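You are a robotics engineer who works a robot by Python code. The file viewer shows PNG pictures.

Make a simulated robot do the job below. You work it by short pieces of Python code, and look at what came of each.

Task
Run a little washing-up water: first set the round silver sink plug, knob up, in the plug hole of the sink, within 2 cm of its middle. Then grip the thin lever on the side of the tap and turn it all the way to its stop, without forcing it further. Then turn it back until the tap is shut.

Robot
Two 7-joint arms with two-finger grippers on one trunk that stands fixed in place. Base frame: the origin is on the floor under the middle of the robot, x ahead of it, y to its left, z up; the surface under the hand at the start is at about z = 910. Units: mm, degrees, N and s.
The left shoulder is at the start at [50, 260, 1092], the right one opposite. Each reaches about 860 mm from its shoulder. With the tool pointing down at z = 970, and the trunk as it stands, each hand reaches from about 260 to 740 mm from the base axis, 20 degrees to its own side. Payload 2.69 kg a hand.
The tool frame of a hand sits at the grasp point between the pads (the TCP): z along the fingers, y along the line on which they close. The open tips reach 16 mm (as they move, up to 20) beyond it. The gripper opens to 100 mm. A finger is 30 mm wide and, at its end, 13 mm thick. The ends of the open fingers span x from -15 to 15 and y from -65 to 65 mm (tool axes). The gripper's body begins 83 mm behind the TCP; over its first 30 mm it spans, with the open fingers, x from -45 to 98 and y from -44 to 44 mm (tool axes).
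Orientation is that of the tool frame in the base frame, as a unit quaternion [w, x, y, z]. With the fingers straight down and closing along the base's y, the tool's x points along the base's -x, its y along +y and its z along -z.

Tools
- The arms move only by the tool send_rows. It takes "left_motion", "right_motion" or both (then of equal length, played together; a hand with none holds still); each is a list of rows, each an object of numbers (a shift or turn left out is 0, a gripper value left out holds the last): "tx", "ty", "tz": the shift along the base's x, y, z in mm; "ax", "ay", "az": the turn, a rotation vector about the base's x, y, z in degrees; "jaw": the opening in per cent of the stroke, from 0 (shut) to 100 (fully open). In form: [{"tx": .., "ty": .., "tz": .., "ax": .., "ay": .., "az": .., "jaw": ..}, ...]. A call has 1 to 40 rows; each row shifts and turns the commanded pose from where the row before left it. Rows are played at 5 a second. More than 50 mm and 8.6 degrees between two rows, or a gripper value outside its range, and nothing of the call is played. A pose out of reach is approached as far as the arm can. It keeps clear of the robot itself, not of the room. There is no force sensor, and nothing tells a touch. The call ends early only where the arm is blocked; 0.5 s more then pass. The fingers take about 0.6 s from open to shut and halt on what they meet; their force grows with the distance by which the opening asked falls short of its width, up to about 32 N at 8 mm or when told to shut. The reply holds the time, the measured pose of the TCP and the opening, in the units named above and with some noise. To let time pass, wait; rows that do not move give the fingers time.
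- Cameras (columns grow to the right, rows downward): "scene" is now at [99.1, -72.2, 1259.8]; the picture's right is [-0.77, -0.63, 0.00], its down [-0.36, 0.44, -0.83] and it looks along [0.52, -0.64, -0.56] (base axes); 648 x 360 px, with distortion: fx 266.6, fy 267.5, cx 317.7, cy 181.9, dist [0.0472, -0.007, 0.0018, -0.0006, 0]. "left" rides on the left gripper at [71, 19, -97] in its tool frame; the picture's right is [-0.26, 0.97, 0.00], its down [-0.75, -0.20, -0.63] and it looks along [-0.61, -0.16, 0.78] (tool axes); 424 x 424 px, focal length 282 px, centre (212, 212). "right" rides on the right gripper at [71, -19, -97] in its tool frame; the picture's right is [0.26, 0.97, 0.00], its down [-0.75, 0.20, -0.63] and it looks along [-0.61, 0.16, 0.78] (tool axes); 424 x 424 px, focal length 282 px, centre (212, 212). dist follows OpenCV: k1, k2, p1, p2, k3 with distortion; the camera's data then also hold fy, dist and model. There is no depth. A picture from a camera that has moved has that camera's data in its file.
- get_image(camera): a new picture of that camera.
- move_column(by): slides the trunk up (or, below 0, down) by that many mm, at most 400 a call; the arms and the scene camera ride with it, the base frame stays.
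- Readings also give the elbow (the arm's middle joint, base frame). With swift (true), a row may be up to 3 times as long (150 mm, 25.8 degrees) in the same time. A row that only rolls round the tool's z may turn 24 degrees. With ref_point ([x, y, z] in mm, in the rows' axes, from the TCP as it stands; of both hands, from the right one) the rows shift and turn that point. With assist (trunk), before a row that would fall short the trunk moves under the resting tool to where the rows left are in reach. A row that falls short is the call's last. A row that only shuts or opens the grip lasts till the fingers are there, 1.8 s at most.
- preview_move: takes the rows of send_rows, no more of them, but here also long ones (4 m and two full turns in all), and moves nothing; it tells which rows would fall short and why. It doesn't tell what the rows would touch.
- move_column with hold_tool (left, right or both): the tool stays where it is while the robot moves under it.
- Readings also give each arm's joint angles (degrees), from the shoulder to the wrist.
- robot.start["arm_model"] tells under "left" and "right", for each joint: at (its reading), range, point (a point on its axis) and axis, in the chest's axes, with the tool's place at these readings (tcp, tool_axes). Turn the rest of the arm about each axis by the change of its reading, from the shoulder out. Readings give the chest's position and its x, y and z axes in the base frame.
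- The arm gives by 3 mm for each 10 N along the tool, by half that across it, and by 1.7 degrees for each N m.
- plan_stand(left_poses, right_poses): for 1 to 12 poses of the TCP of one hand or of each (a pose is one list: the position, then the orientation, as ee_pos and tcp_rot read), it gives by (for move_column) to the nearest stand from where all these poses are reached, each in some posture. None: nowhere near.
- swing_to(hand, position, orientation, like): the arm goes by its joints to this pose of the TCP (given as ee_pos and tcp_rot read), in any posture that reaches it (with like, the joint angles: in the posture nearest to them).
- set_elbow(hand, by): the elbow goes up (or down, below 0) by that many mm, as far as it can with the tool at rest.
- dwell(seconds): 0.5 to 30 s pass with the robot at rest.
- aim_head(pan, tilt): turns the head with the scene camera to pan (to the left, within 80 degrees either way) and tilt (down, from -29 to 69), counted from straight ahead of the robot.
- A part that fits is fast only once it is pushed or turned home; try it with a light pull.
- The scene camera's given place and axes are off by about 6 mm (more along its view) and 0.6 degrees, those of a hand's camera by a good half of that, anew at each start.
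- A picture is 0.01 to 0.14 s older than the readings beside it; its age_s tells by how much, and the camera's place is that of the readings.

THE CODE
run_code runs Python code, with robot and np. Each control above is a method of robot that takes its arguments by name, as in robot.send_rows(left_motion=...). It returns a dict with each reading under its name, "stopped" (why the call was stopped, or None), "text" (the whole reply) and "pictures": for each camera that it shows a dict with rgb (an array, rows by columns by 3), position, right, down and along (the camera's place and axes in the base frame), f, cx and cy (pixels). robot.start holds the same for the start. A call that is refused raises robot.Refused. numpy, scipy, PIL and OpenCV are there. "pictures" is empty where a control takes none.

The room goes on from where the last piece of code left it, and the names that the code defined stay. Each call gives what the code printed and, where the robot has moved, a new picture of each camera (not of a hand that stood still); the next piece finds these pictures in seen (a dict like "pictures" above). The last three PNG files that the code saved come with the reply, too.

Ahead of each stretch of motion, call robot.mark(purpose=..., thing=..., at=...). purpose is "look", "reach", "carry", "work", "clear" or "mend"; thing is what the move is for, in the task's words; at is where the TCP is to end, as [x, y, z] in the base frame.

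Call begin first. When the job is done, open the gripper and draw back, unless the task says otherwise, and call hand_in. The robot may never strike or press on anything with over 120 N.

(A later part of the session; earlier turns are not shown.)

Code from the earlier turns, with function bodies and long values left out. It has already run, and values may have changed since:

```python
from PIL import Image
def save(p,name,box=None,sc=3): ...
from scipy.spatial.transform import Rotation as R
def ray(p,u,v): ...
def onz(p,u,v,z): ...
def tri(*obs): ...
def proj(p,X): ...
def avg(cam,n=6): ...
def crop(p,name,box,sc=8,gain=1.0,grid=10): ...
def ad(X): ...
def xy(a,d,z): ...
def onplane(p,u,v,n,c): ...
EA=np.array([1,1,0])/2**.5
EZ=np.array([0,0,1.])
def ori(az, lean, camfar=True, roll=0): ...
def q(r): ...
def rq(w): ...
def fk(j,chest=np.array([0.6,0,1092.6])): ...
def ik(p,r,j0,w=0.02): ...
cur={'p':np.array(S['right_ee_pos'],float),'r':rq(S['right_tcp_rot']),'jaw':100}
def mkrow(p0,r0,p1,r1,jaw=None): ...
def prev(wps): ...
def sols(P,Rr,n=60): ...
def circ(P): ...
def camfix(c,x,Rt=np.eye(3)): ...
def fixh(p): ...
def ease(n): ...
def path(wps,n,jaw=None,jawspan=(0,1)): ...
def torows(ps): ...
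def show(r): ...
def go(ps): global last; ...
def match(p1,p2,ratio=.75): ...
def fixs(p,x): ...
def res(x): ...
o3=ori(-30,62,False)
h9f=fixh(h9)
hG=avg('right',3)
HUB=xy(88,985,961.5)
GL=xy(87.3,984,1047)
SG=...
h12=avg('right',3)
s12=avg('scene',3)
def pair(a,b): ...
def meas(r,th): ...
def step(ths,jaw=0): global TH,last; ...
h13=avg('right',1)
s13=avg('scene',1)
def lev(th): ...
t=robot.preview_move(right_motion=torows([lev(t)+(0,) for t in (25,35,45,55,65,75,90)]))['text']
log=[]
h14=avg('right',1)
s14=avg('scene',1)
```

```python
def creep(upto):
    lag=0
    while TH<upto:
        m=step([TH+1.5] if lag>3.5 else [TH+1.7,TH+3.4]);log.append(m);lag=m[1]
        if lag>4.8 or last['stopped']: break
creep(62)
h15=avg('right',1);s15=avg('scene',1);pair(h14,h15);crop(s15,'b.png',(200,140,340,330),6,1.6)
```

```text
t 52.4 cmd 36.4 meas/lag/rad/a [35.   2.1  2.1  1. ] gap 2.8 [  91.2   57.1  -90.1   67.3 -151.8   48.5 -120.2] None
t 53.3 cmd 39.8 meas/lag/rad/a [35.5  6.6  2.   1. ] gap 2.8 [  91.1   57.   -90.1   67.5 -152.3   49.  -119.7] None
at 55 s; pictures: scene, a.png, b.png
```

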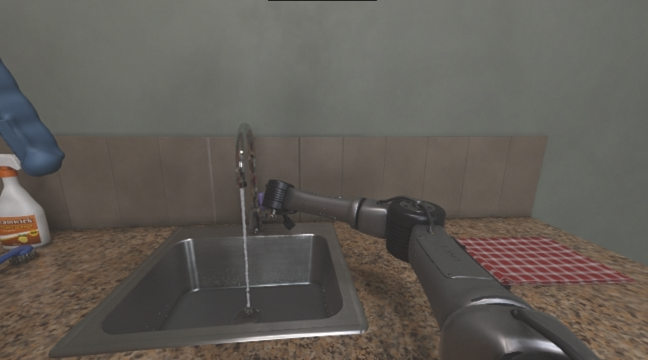

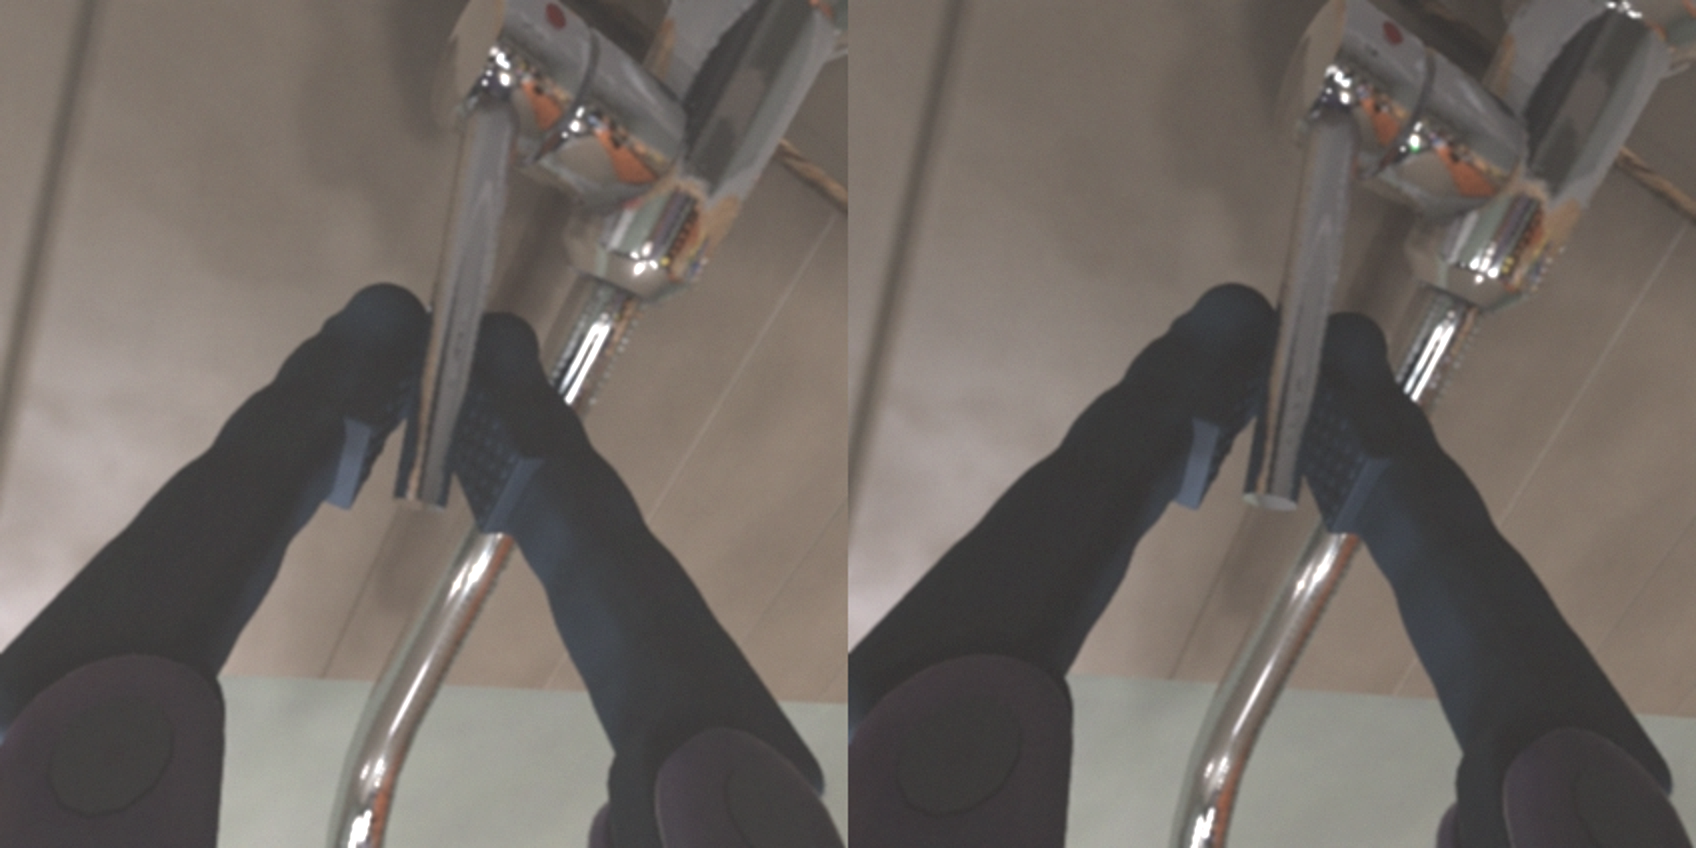

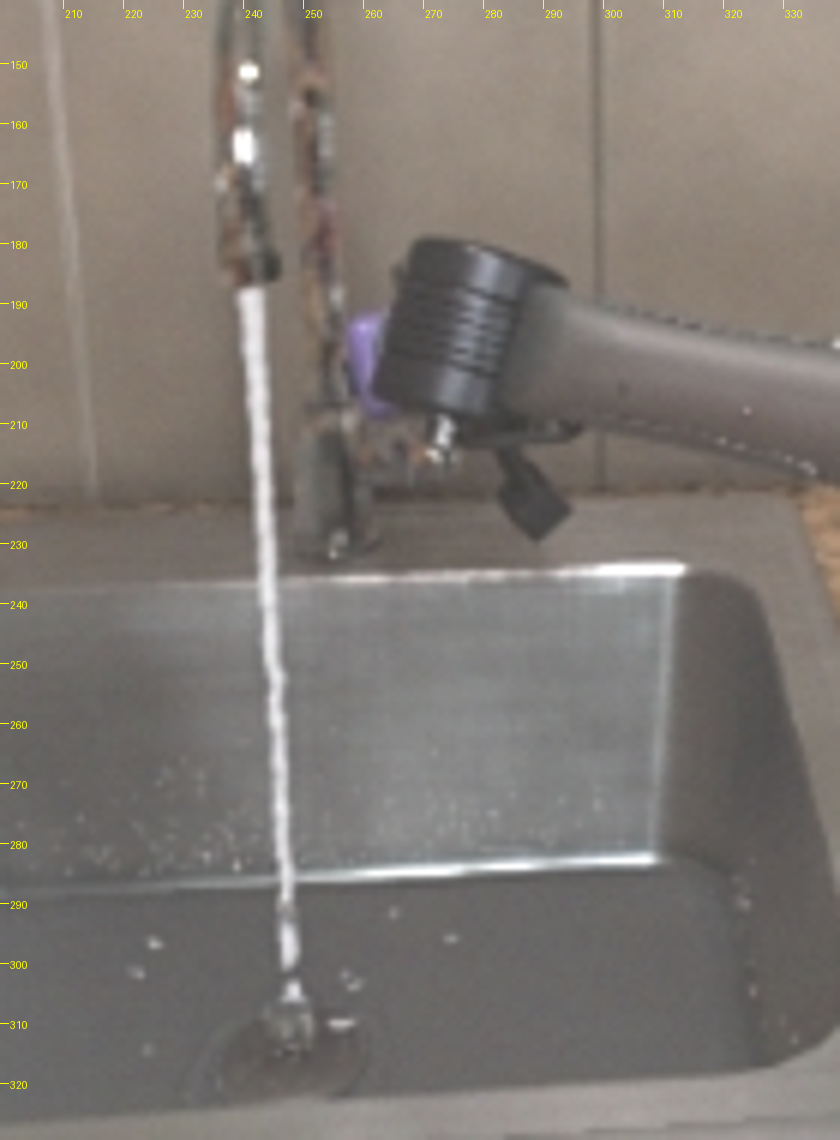

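```python
robot.mark(purpose='work',thing='thin lever of the tap: turn it back until the tap is shut',at=[float(x) for x in lev(0)[0]])
m=step([float(x) for x in TH*(1-ease(10))])
for i in range(3):
    if m[1]<-4.3: break
    m=step([TH-1.7])
h16=avg('right',2);s16=avg('scene',1);pair(hG,h16);crop(s16,'b.png',(200,140,340,330),6,1.6)
```

```text
t 58.0 cmd 0.0 meas/lag/rad/a [-0.5  0.7 -0.3 -0.3] gap 0.0 [  94.    47.4  -86.5   41.5 -126.2   41.5 -142.1] None
t 59.0 cmd -1.7 meas/lag/rad/a [-2.3  0.9  0.8 -2.7] gap 0.0 [  94.    46.8  -86.1   39.8 -124.9   41.  -143.6] None
t 60.0 cmd -3.4 meas/lag/rad/a [-4.   0.9  0.5 -1.6] gap 0.0 [  93.8   46.3  -85.8   38.5 -124.2   40.3 -144.4] None
t 61.0 cmd -5.1 meas/lag/rad/a [-5.2  0.2  1.  -1. ] gap 0.0 [  93.8   45.6  -85.6   37.  -124.    39.9 -144.3] None
at 63 s; pictures: scene, right, a.png, b.png
```

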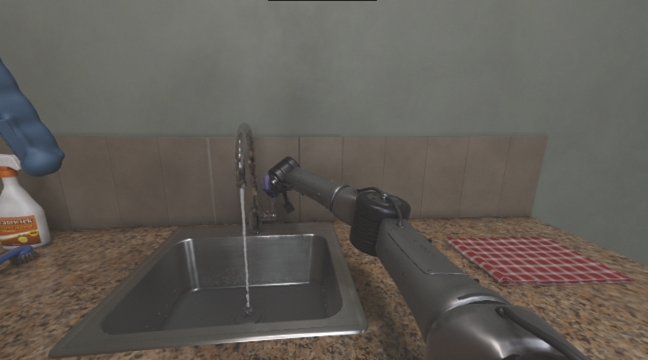

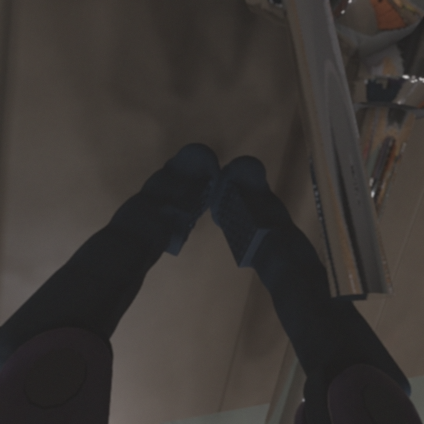

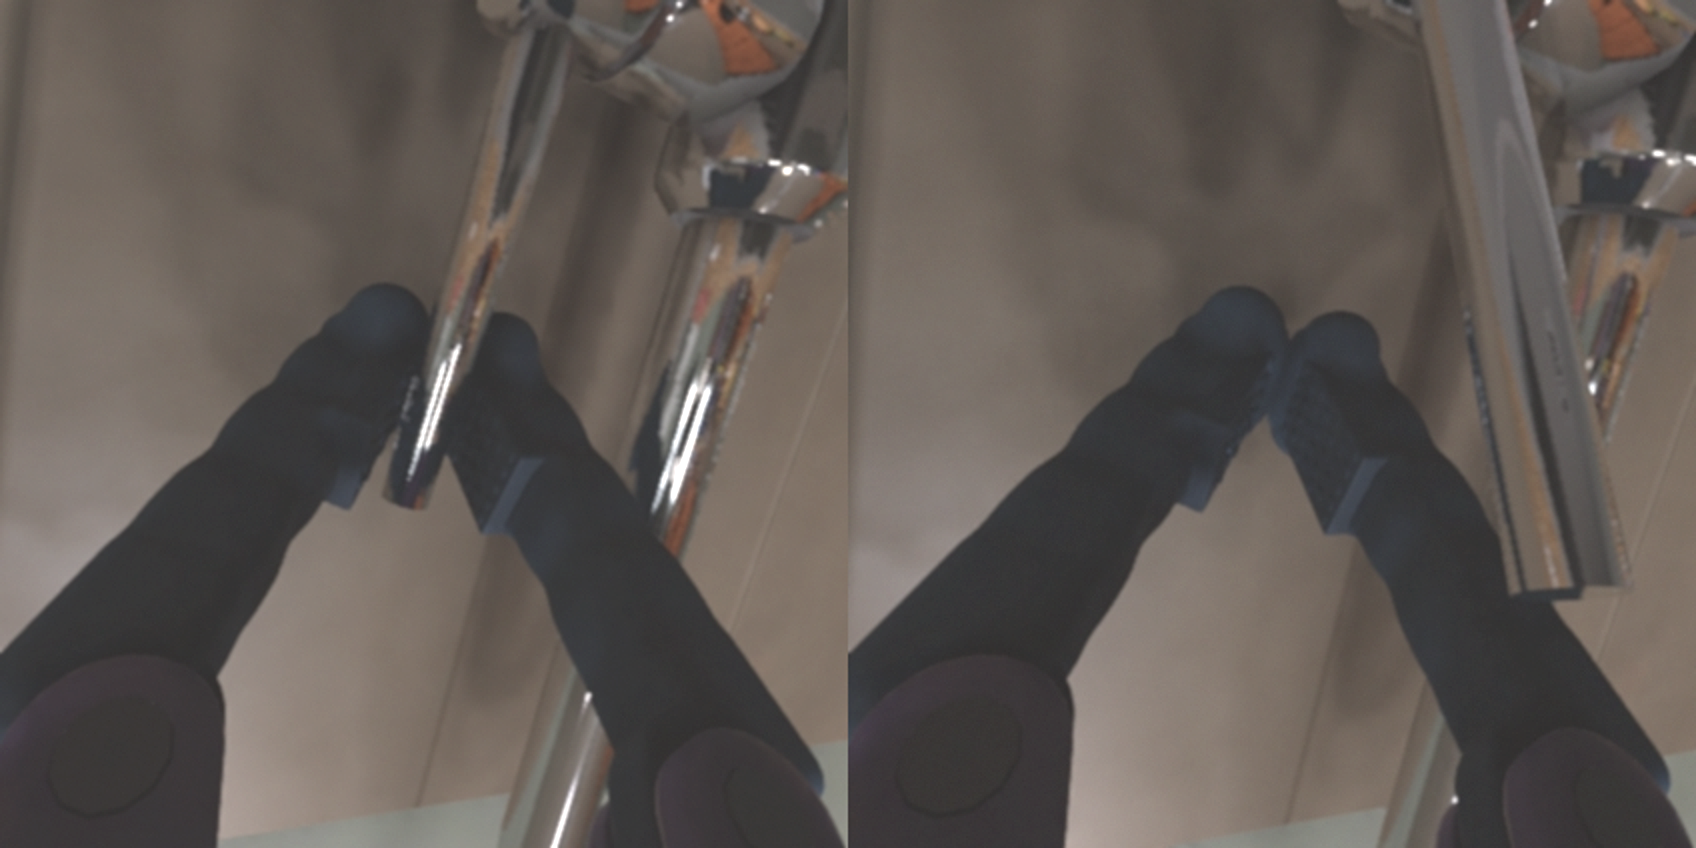

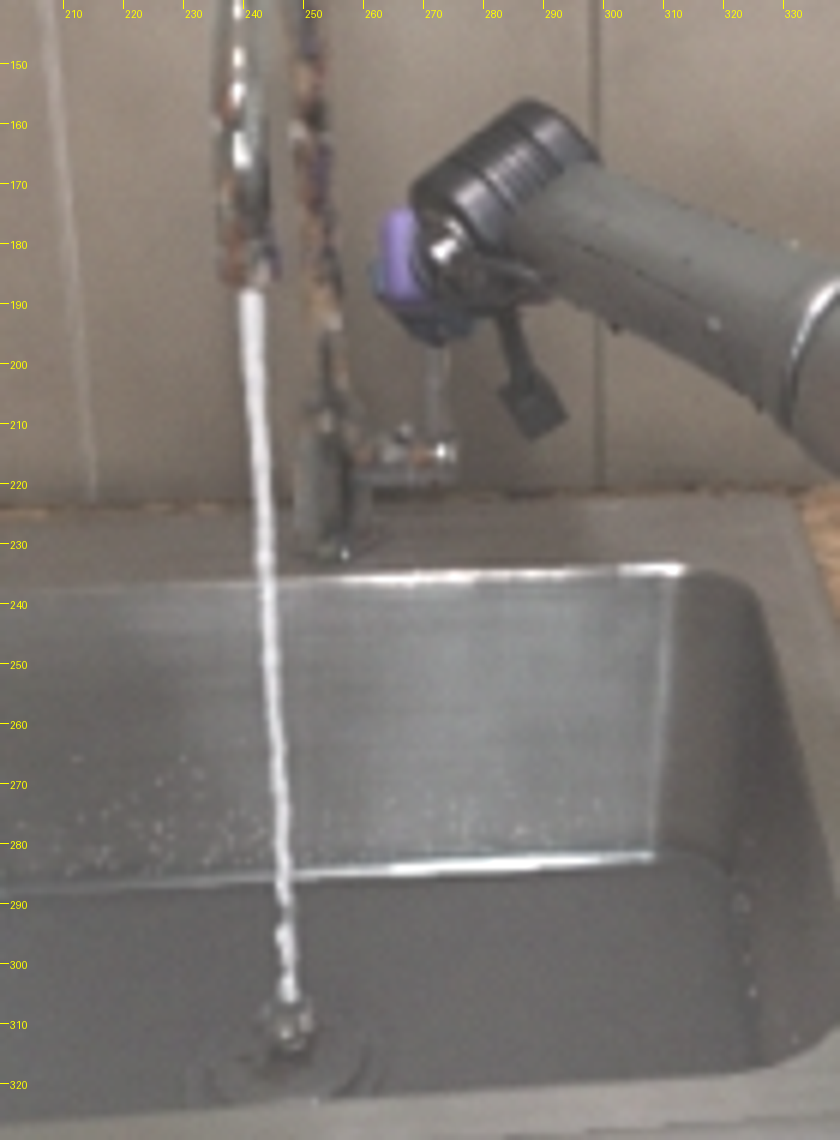

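```python
def ang(p,u,v,rad=108.3,a=87.2):
    p=fixh(p);ts=np.arange(-10,70,.1);best=None
    X=np.array([xy(a,985-rad*np.sin(t),961.5+rad*np.cos(t)) for t in np.radians(ts)])
    V=X-p['position'];uv=np.c_[V@p['right'],V@p['down']]/(V@p['along'])[:,None]*282+212
    e=np.linalg.norm(uv-[u,v],axis=1);i=e.argmin();return round(ts[i],1),round(e[i],1),uv[i]
print('closed',ang(hG,203,252.5),'h14',ang(h14,210.5,250),'stop',ang(h15,211.5,251),'now',ang(h16,361,295))
def rel(p):
    p=fixh(p);return p
for n,p,uv in(('closed',hG,(203,252.5)),('h14',h14,(210.5,250)),('stop',h15,(211.5,251)),('now',h16,(361,295))):
    o,d=ray(fixh(p),*uv);o=ad(o);d=ad(d);ss=np.arange(20,160,.2);X=o+ss[:,None]*d;r_=np.hypot(X[:,1]-985,X[:,2]-961.5)
    i=np.where(np.diff(np.sign(r_-108.3)))[0];print(n,[(X[k],round(np.degrees(np.arctan2(985-X[k,1],X[k,2]-961.5)),1)) for k in i])
```

```text
closed (np.float64(-1.1), np.float64(0.7), array([202.4, 252.9])) h14 (np.float64(36.1), np.float64(5.8), array([211.2, 255.8])) stop (np.float64(39.1), np.float64(1.3), array([211.9, 252.3])) now (np.float64(36.0), np.float64(11.1), array([361.8, 306.1]))
closed [(array([  53.4,  913.5, 1042.8]), np.float64(41.3)), (array([  87.6,  987.4, 1069.8]), np.float64(-1.3))]
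h14 [(array([  81.8,  914.1, 1043.4]), np.float64(40.9)), (array([ 110.5,  963. , 1067.5]), np.float64(11.7))]
stop [(array([  86. ,  915.3, 1044.4]), np.float64(40.0)), (array([ 112.1,  961.8, 1067.3]), np.float64(12.4))]
now [(array([  73.9,  912.8, 1042.3]), np.float64(41.8)), (array([ 133.1,  954.4, 1065.4]), np.float64(16.4))]
at 63 s; pictures: none, as the robot has not moved
```

```python
def lev2(th,off=(-2,0,10),rc_=88):
    Q=R.from_rotvec(-EA*np.radians(th));u=Q.apply(EZ)
    phi=np.interp(th,[-5,37],[2,10]);yaw=np.interp(th,[-5,37],[0,-4])
    O=R.from_rotvec(-EA*np.radians(phi))*R.from_euler('z',yaw,degrees=True)*o3
    ut=O.inv().apply(u); roll=np.degrees(np.arctan2(-ut[1],-ut[0]))
    O=O*R.from_euler('z',np.clip(roll,-8,8),degrees=True)
    return xy(87.6,985,961.5)+u*rc_-O.apply(off),O
ps=[(cur['p'],cur['r'],30)]
sv=dict(cur);cur['jaw']=30
ps+=path([lev2(10),lev2(24),lev2(36.3)],7,jaw=28)
cur.update(sv);ps+=[lev2(36.3)+(28,),lev2(36.3)+(0,)]
t=robot.preview_move(right_motion=torows(ps))['text'];print(t)
if 'fall short' not in t:
    robot.mark(purpose='mend',thing='thin lever of the tap: grip it anew after it slipped',at=[float(x) for x in lev2(36.3)[0]])
    go(ps)
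    h17=avg('right',1);pair(h15,h17)
```

```text
every row is in reach
t 69.0
stopped None
right_ee_pos [713.9, -593.3, 1033.1]
right_tcp_rot [0.54, 0.173, 0.793, -0.223]
right_finger_gap 11.6
right_joint angles [94.3, 58.8, -95.8, 71.5, -153.7, 49.4, -115.0]
right_elbow [237.3, -534.2, 1105.4]
chest position [-0.6, -0.7, 1092.2]
err [ 0.8 -1.1 -0.6] ad [  85.3  924.3 1033.1] rot err [0.  0.2 0. ]
at 70 s; pictures: scene, right, a.png
```

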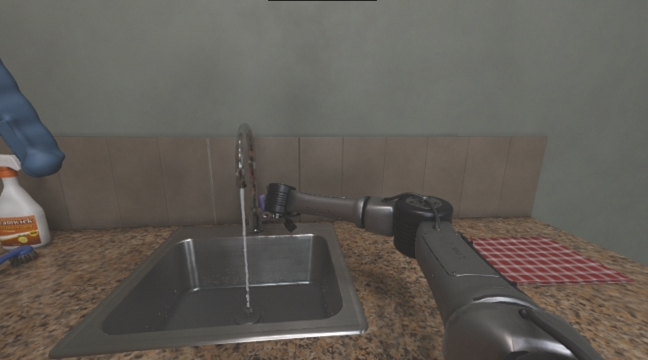

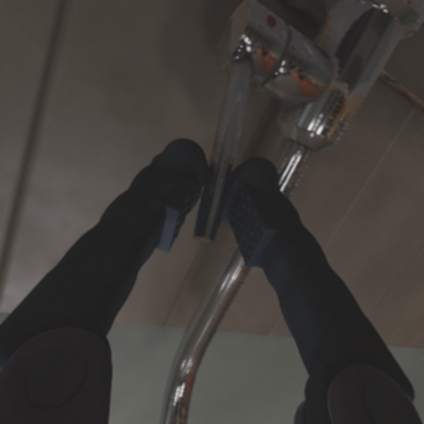

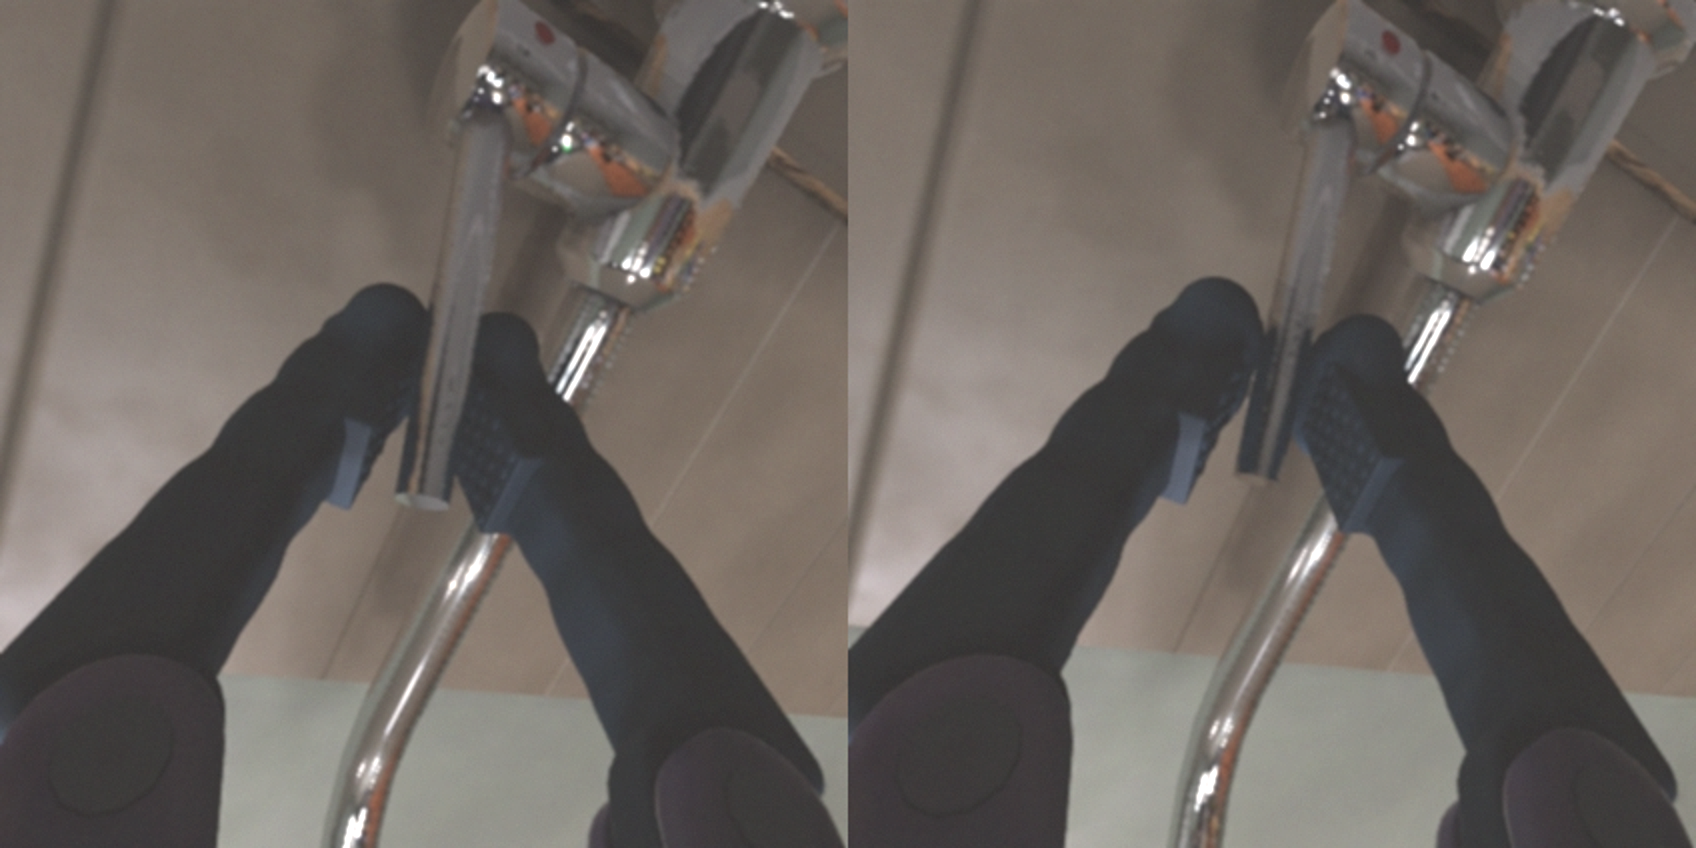

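```python
def step2(ths):
    global last,TH
    ps=[lev2(t)+(0,) for t in ths];last=robot.send_rows(right_motion=torows(ps));cur['p'],cur['r'],cur['jaw']=ps[-1];TH=ths[-1]
    e=ad(np.array(last['right_ee_pos'])-cur['p']);t=np.radians(TH);lag=-(e[1]*np.cos(t)+e[2]*np.sin(t))
    print('t',last['t'],'cmd',round(TH,1),'lag',round(lag,1),'err',e,'gap',last['right_finger_gap'],np.array(last['right_joint angles']),last['stopped']);return lag
robot.mark(purpose='work',thing='thin lever of the tap: turn it back until the tap is shut',at=[float(x) for x in lev2(-1)[0]])
lag=step2([float(x) for x in 36.3-38.3*ease(12)])
for i in range(2):
    if lag>4.6 or last['right_finger_gap']<8: break
    lag=step2([TH-1.6])
h18=avg('right',1);s18=avg('scene',1);pair(hG,h18);crop(s18,'b.png',(200,140,340,330),6,1.6)
```

```text
t 73.4 cmd -2.0 lag 6.5 err [ 0.  -6.6 -2.7] gap 11.6 [  95.9   51.3  -92.1   49.6 -129.5   41.4 -132.8] None
at 73 s; pictures: scene, right, a.png, b.png
```

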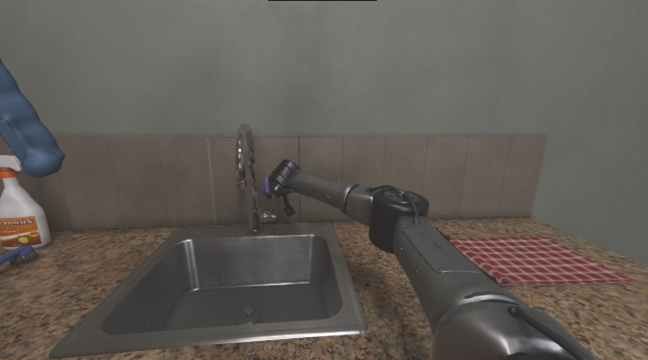

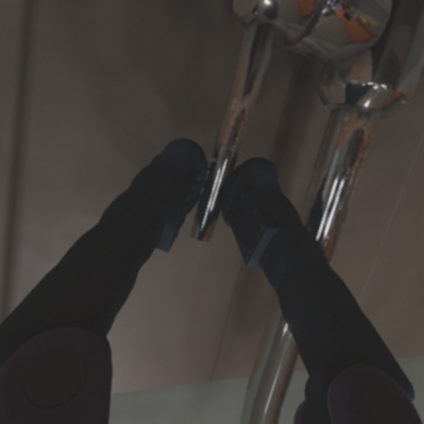

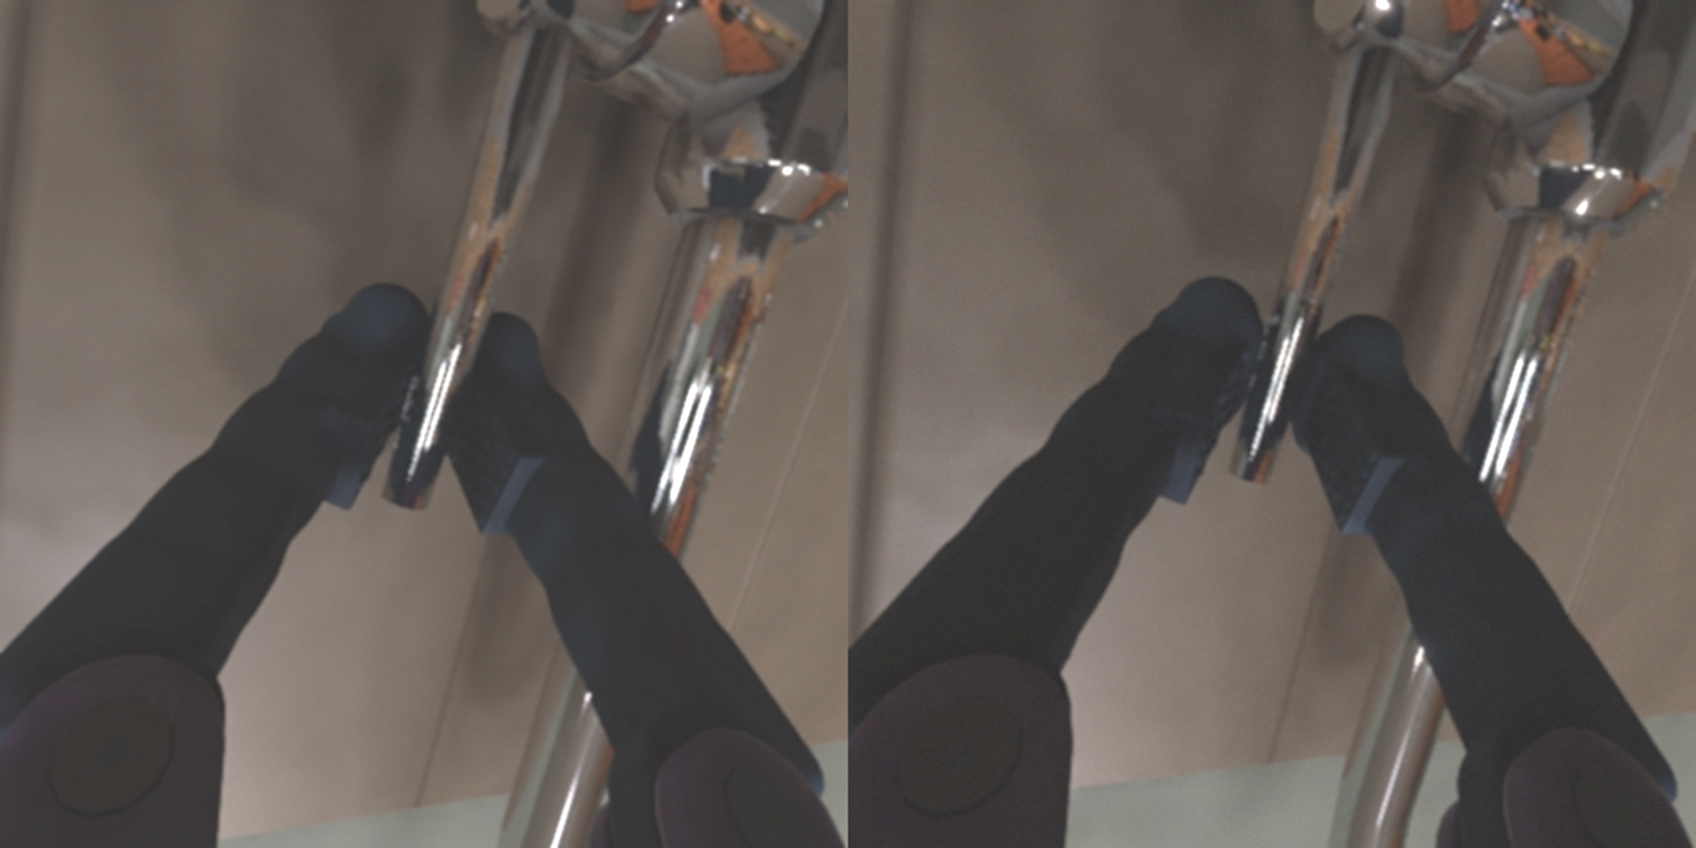

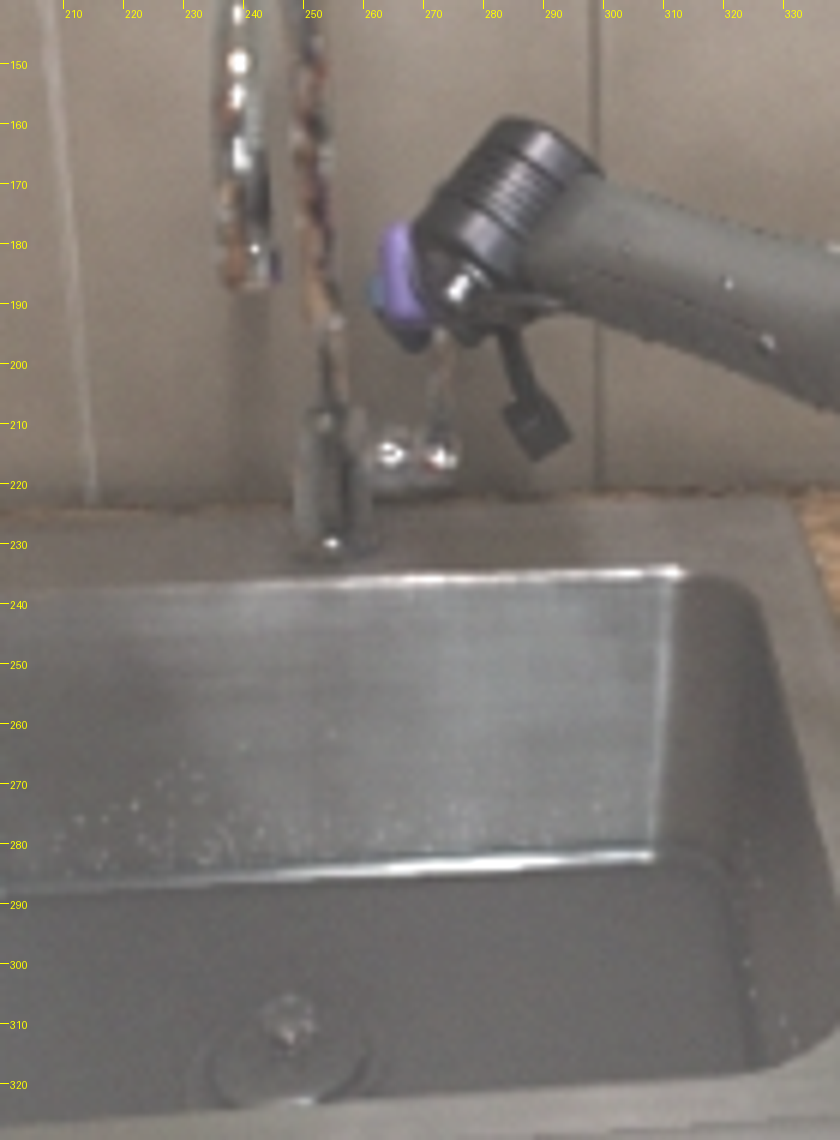

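```python
h18=avg('right',4);s18=avg('scene',6)
print(ang(h18,201,239),ang(hG,203,252.5))
print(tri((fixh(h18),201,239),(h9f,187,210)),ad(tri((fixh(h18),201,239),(h9f,187,210))[0]))
crop(s18,'b.png',(200,140,340,330),6,1.8)
```

```text
(np.float64(-0.9), np.float64(0.5), array([201.4, 238.7])) (np.float64(-1.1), np.float64(0.7), array([202.4, 252.9]))
(array([ 757.2, -635.4, 1069.4]), [0.2, 0.2]) [  86.1  984.7 1069.4]
at 73 s; pictures: b.png
```

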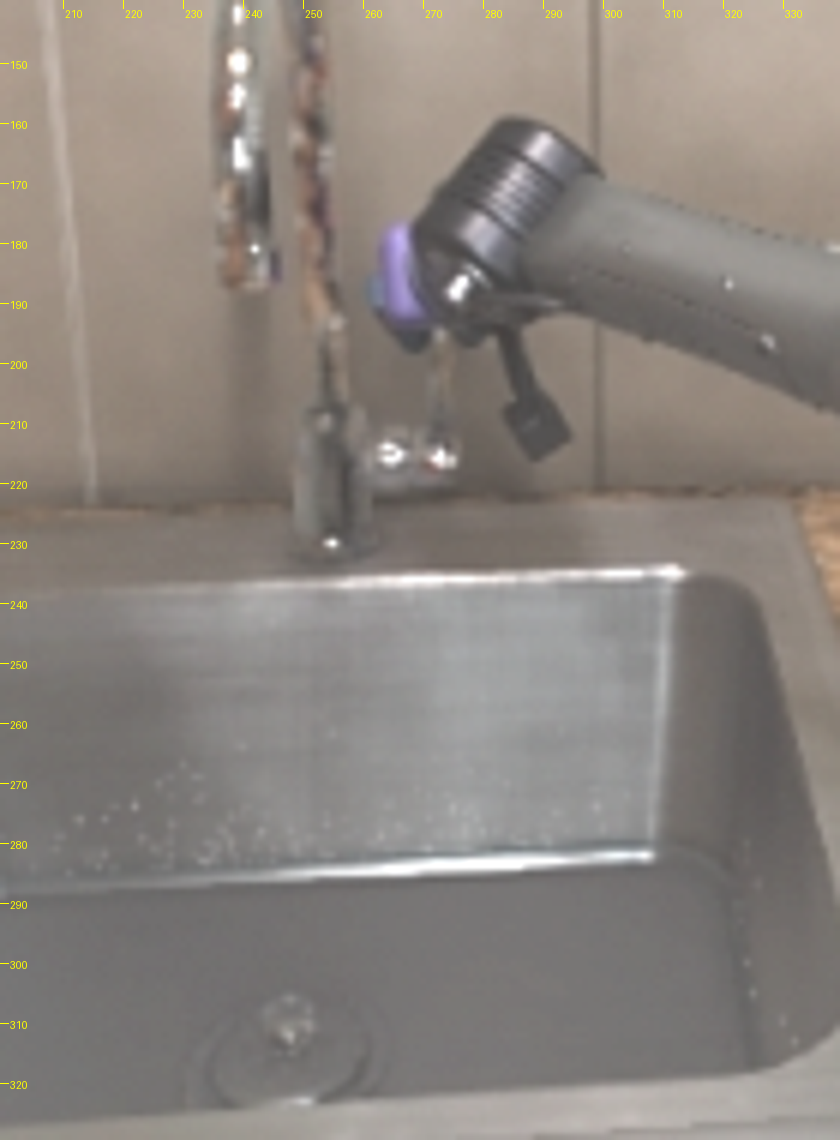

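```python
pe,oe=lev2(0.0)
end=xy(-25,820,1090)
robot.mark(purpose='clear',thing='thin lever of the tap',at=[float(x) for x in end])
ps=[(pe,oe,0),(pe,oe,38)]
sv=dict(cur);cur.update(p=pe,r=oe,jaw=38)
ps+=path([(pe-oe.apply([0,0,45]),oe),(end,ori(-33,58,False))],8,jaw=100,jawspan=(.35,1))
cur.update(sv)
t=robot.preview_move(right_motion=torows(ps))['text'];print(t)
if 'fall short' not in t:
    go(ps)
    h19=avg('right',4);s19=avg('scene',6);l19=avg('left',3)
    crop(h19,'a.png',(0,0,424,424),3,1.5,grid=20);crop(s19,'b.png',(200,140,340,330),6,1.8)
    print(proj(fixh(h19),xy(87,987,1069.8)))
```

```text
every row is in reach
t 76.1
stopped None
right_ee_pos [561.8, -596.7, 1089.3]
right_tcp_rot [0.466, 0.246, 0.839, -0.138]
right_finger_gap 99.7
right_joint angles [104.2, 81.2, -87.8, 99.4, -130.8, 68.6, -125.8]
right_elbow [118.8, -582.1, 1111.2]
chest position [-0.4, -0.6, 1091.8]
err [-0.3  0.8 -0.7] ad [ -24.7  819.2 1089.3] rot err [-0.2 -0.   0.2]
[260.  181.3]
at 76 s; pictures: scene, right, a.png, b.png
```

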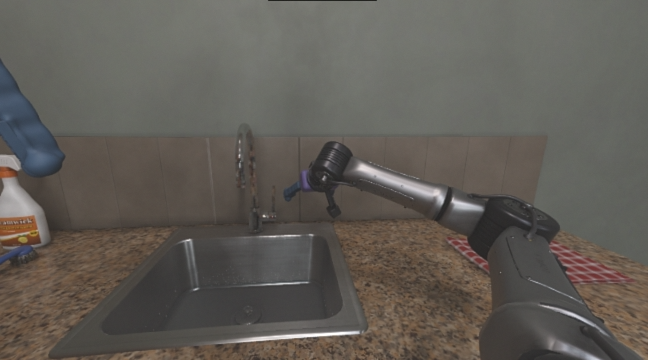

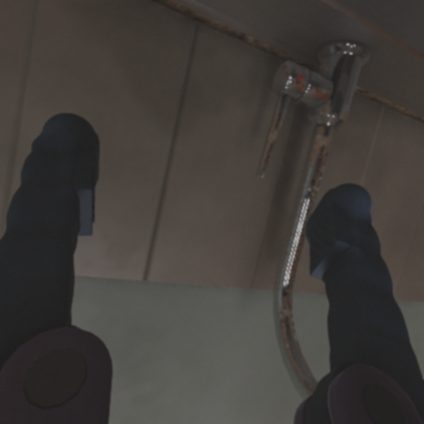

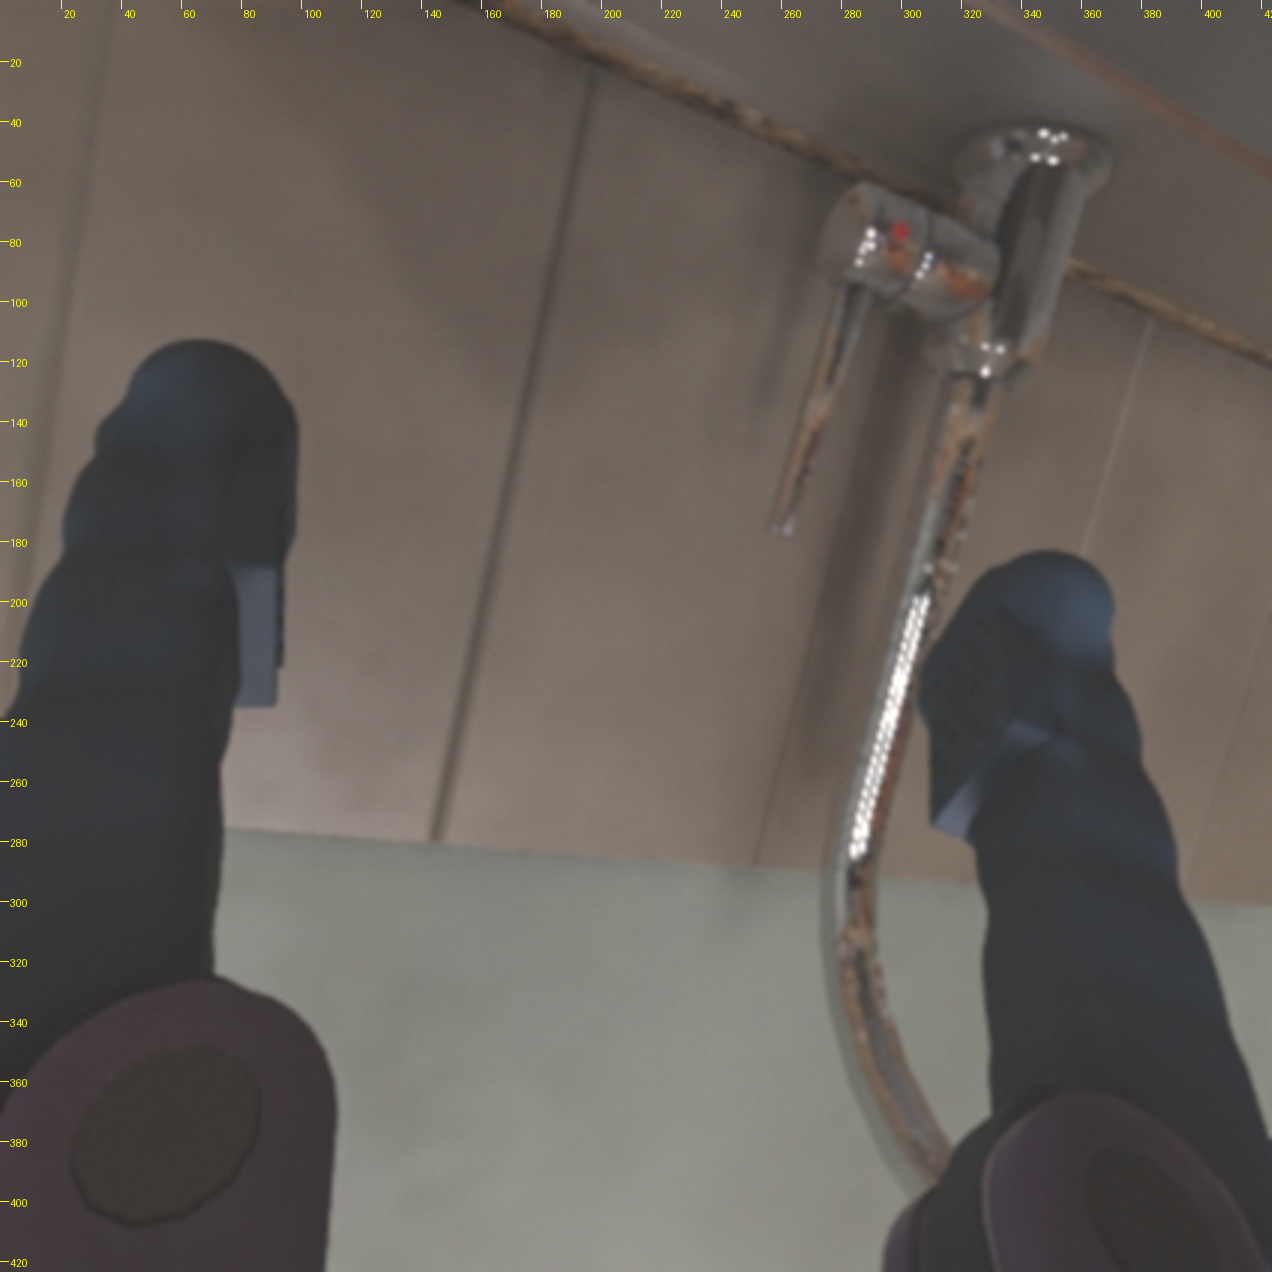

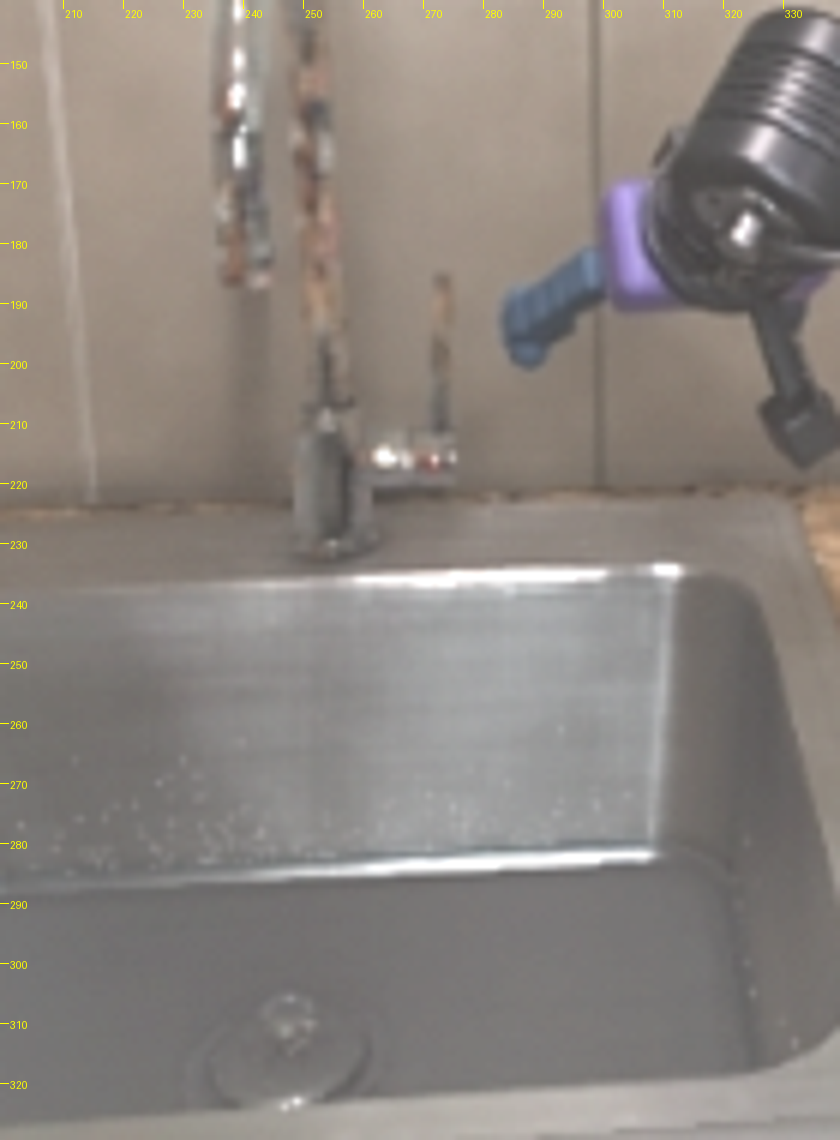

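Request:
hand_in()

```text
Handed in.
```

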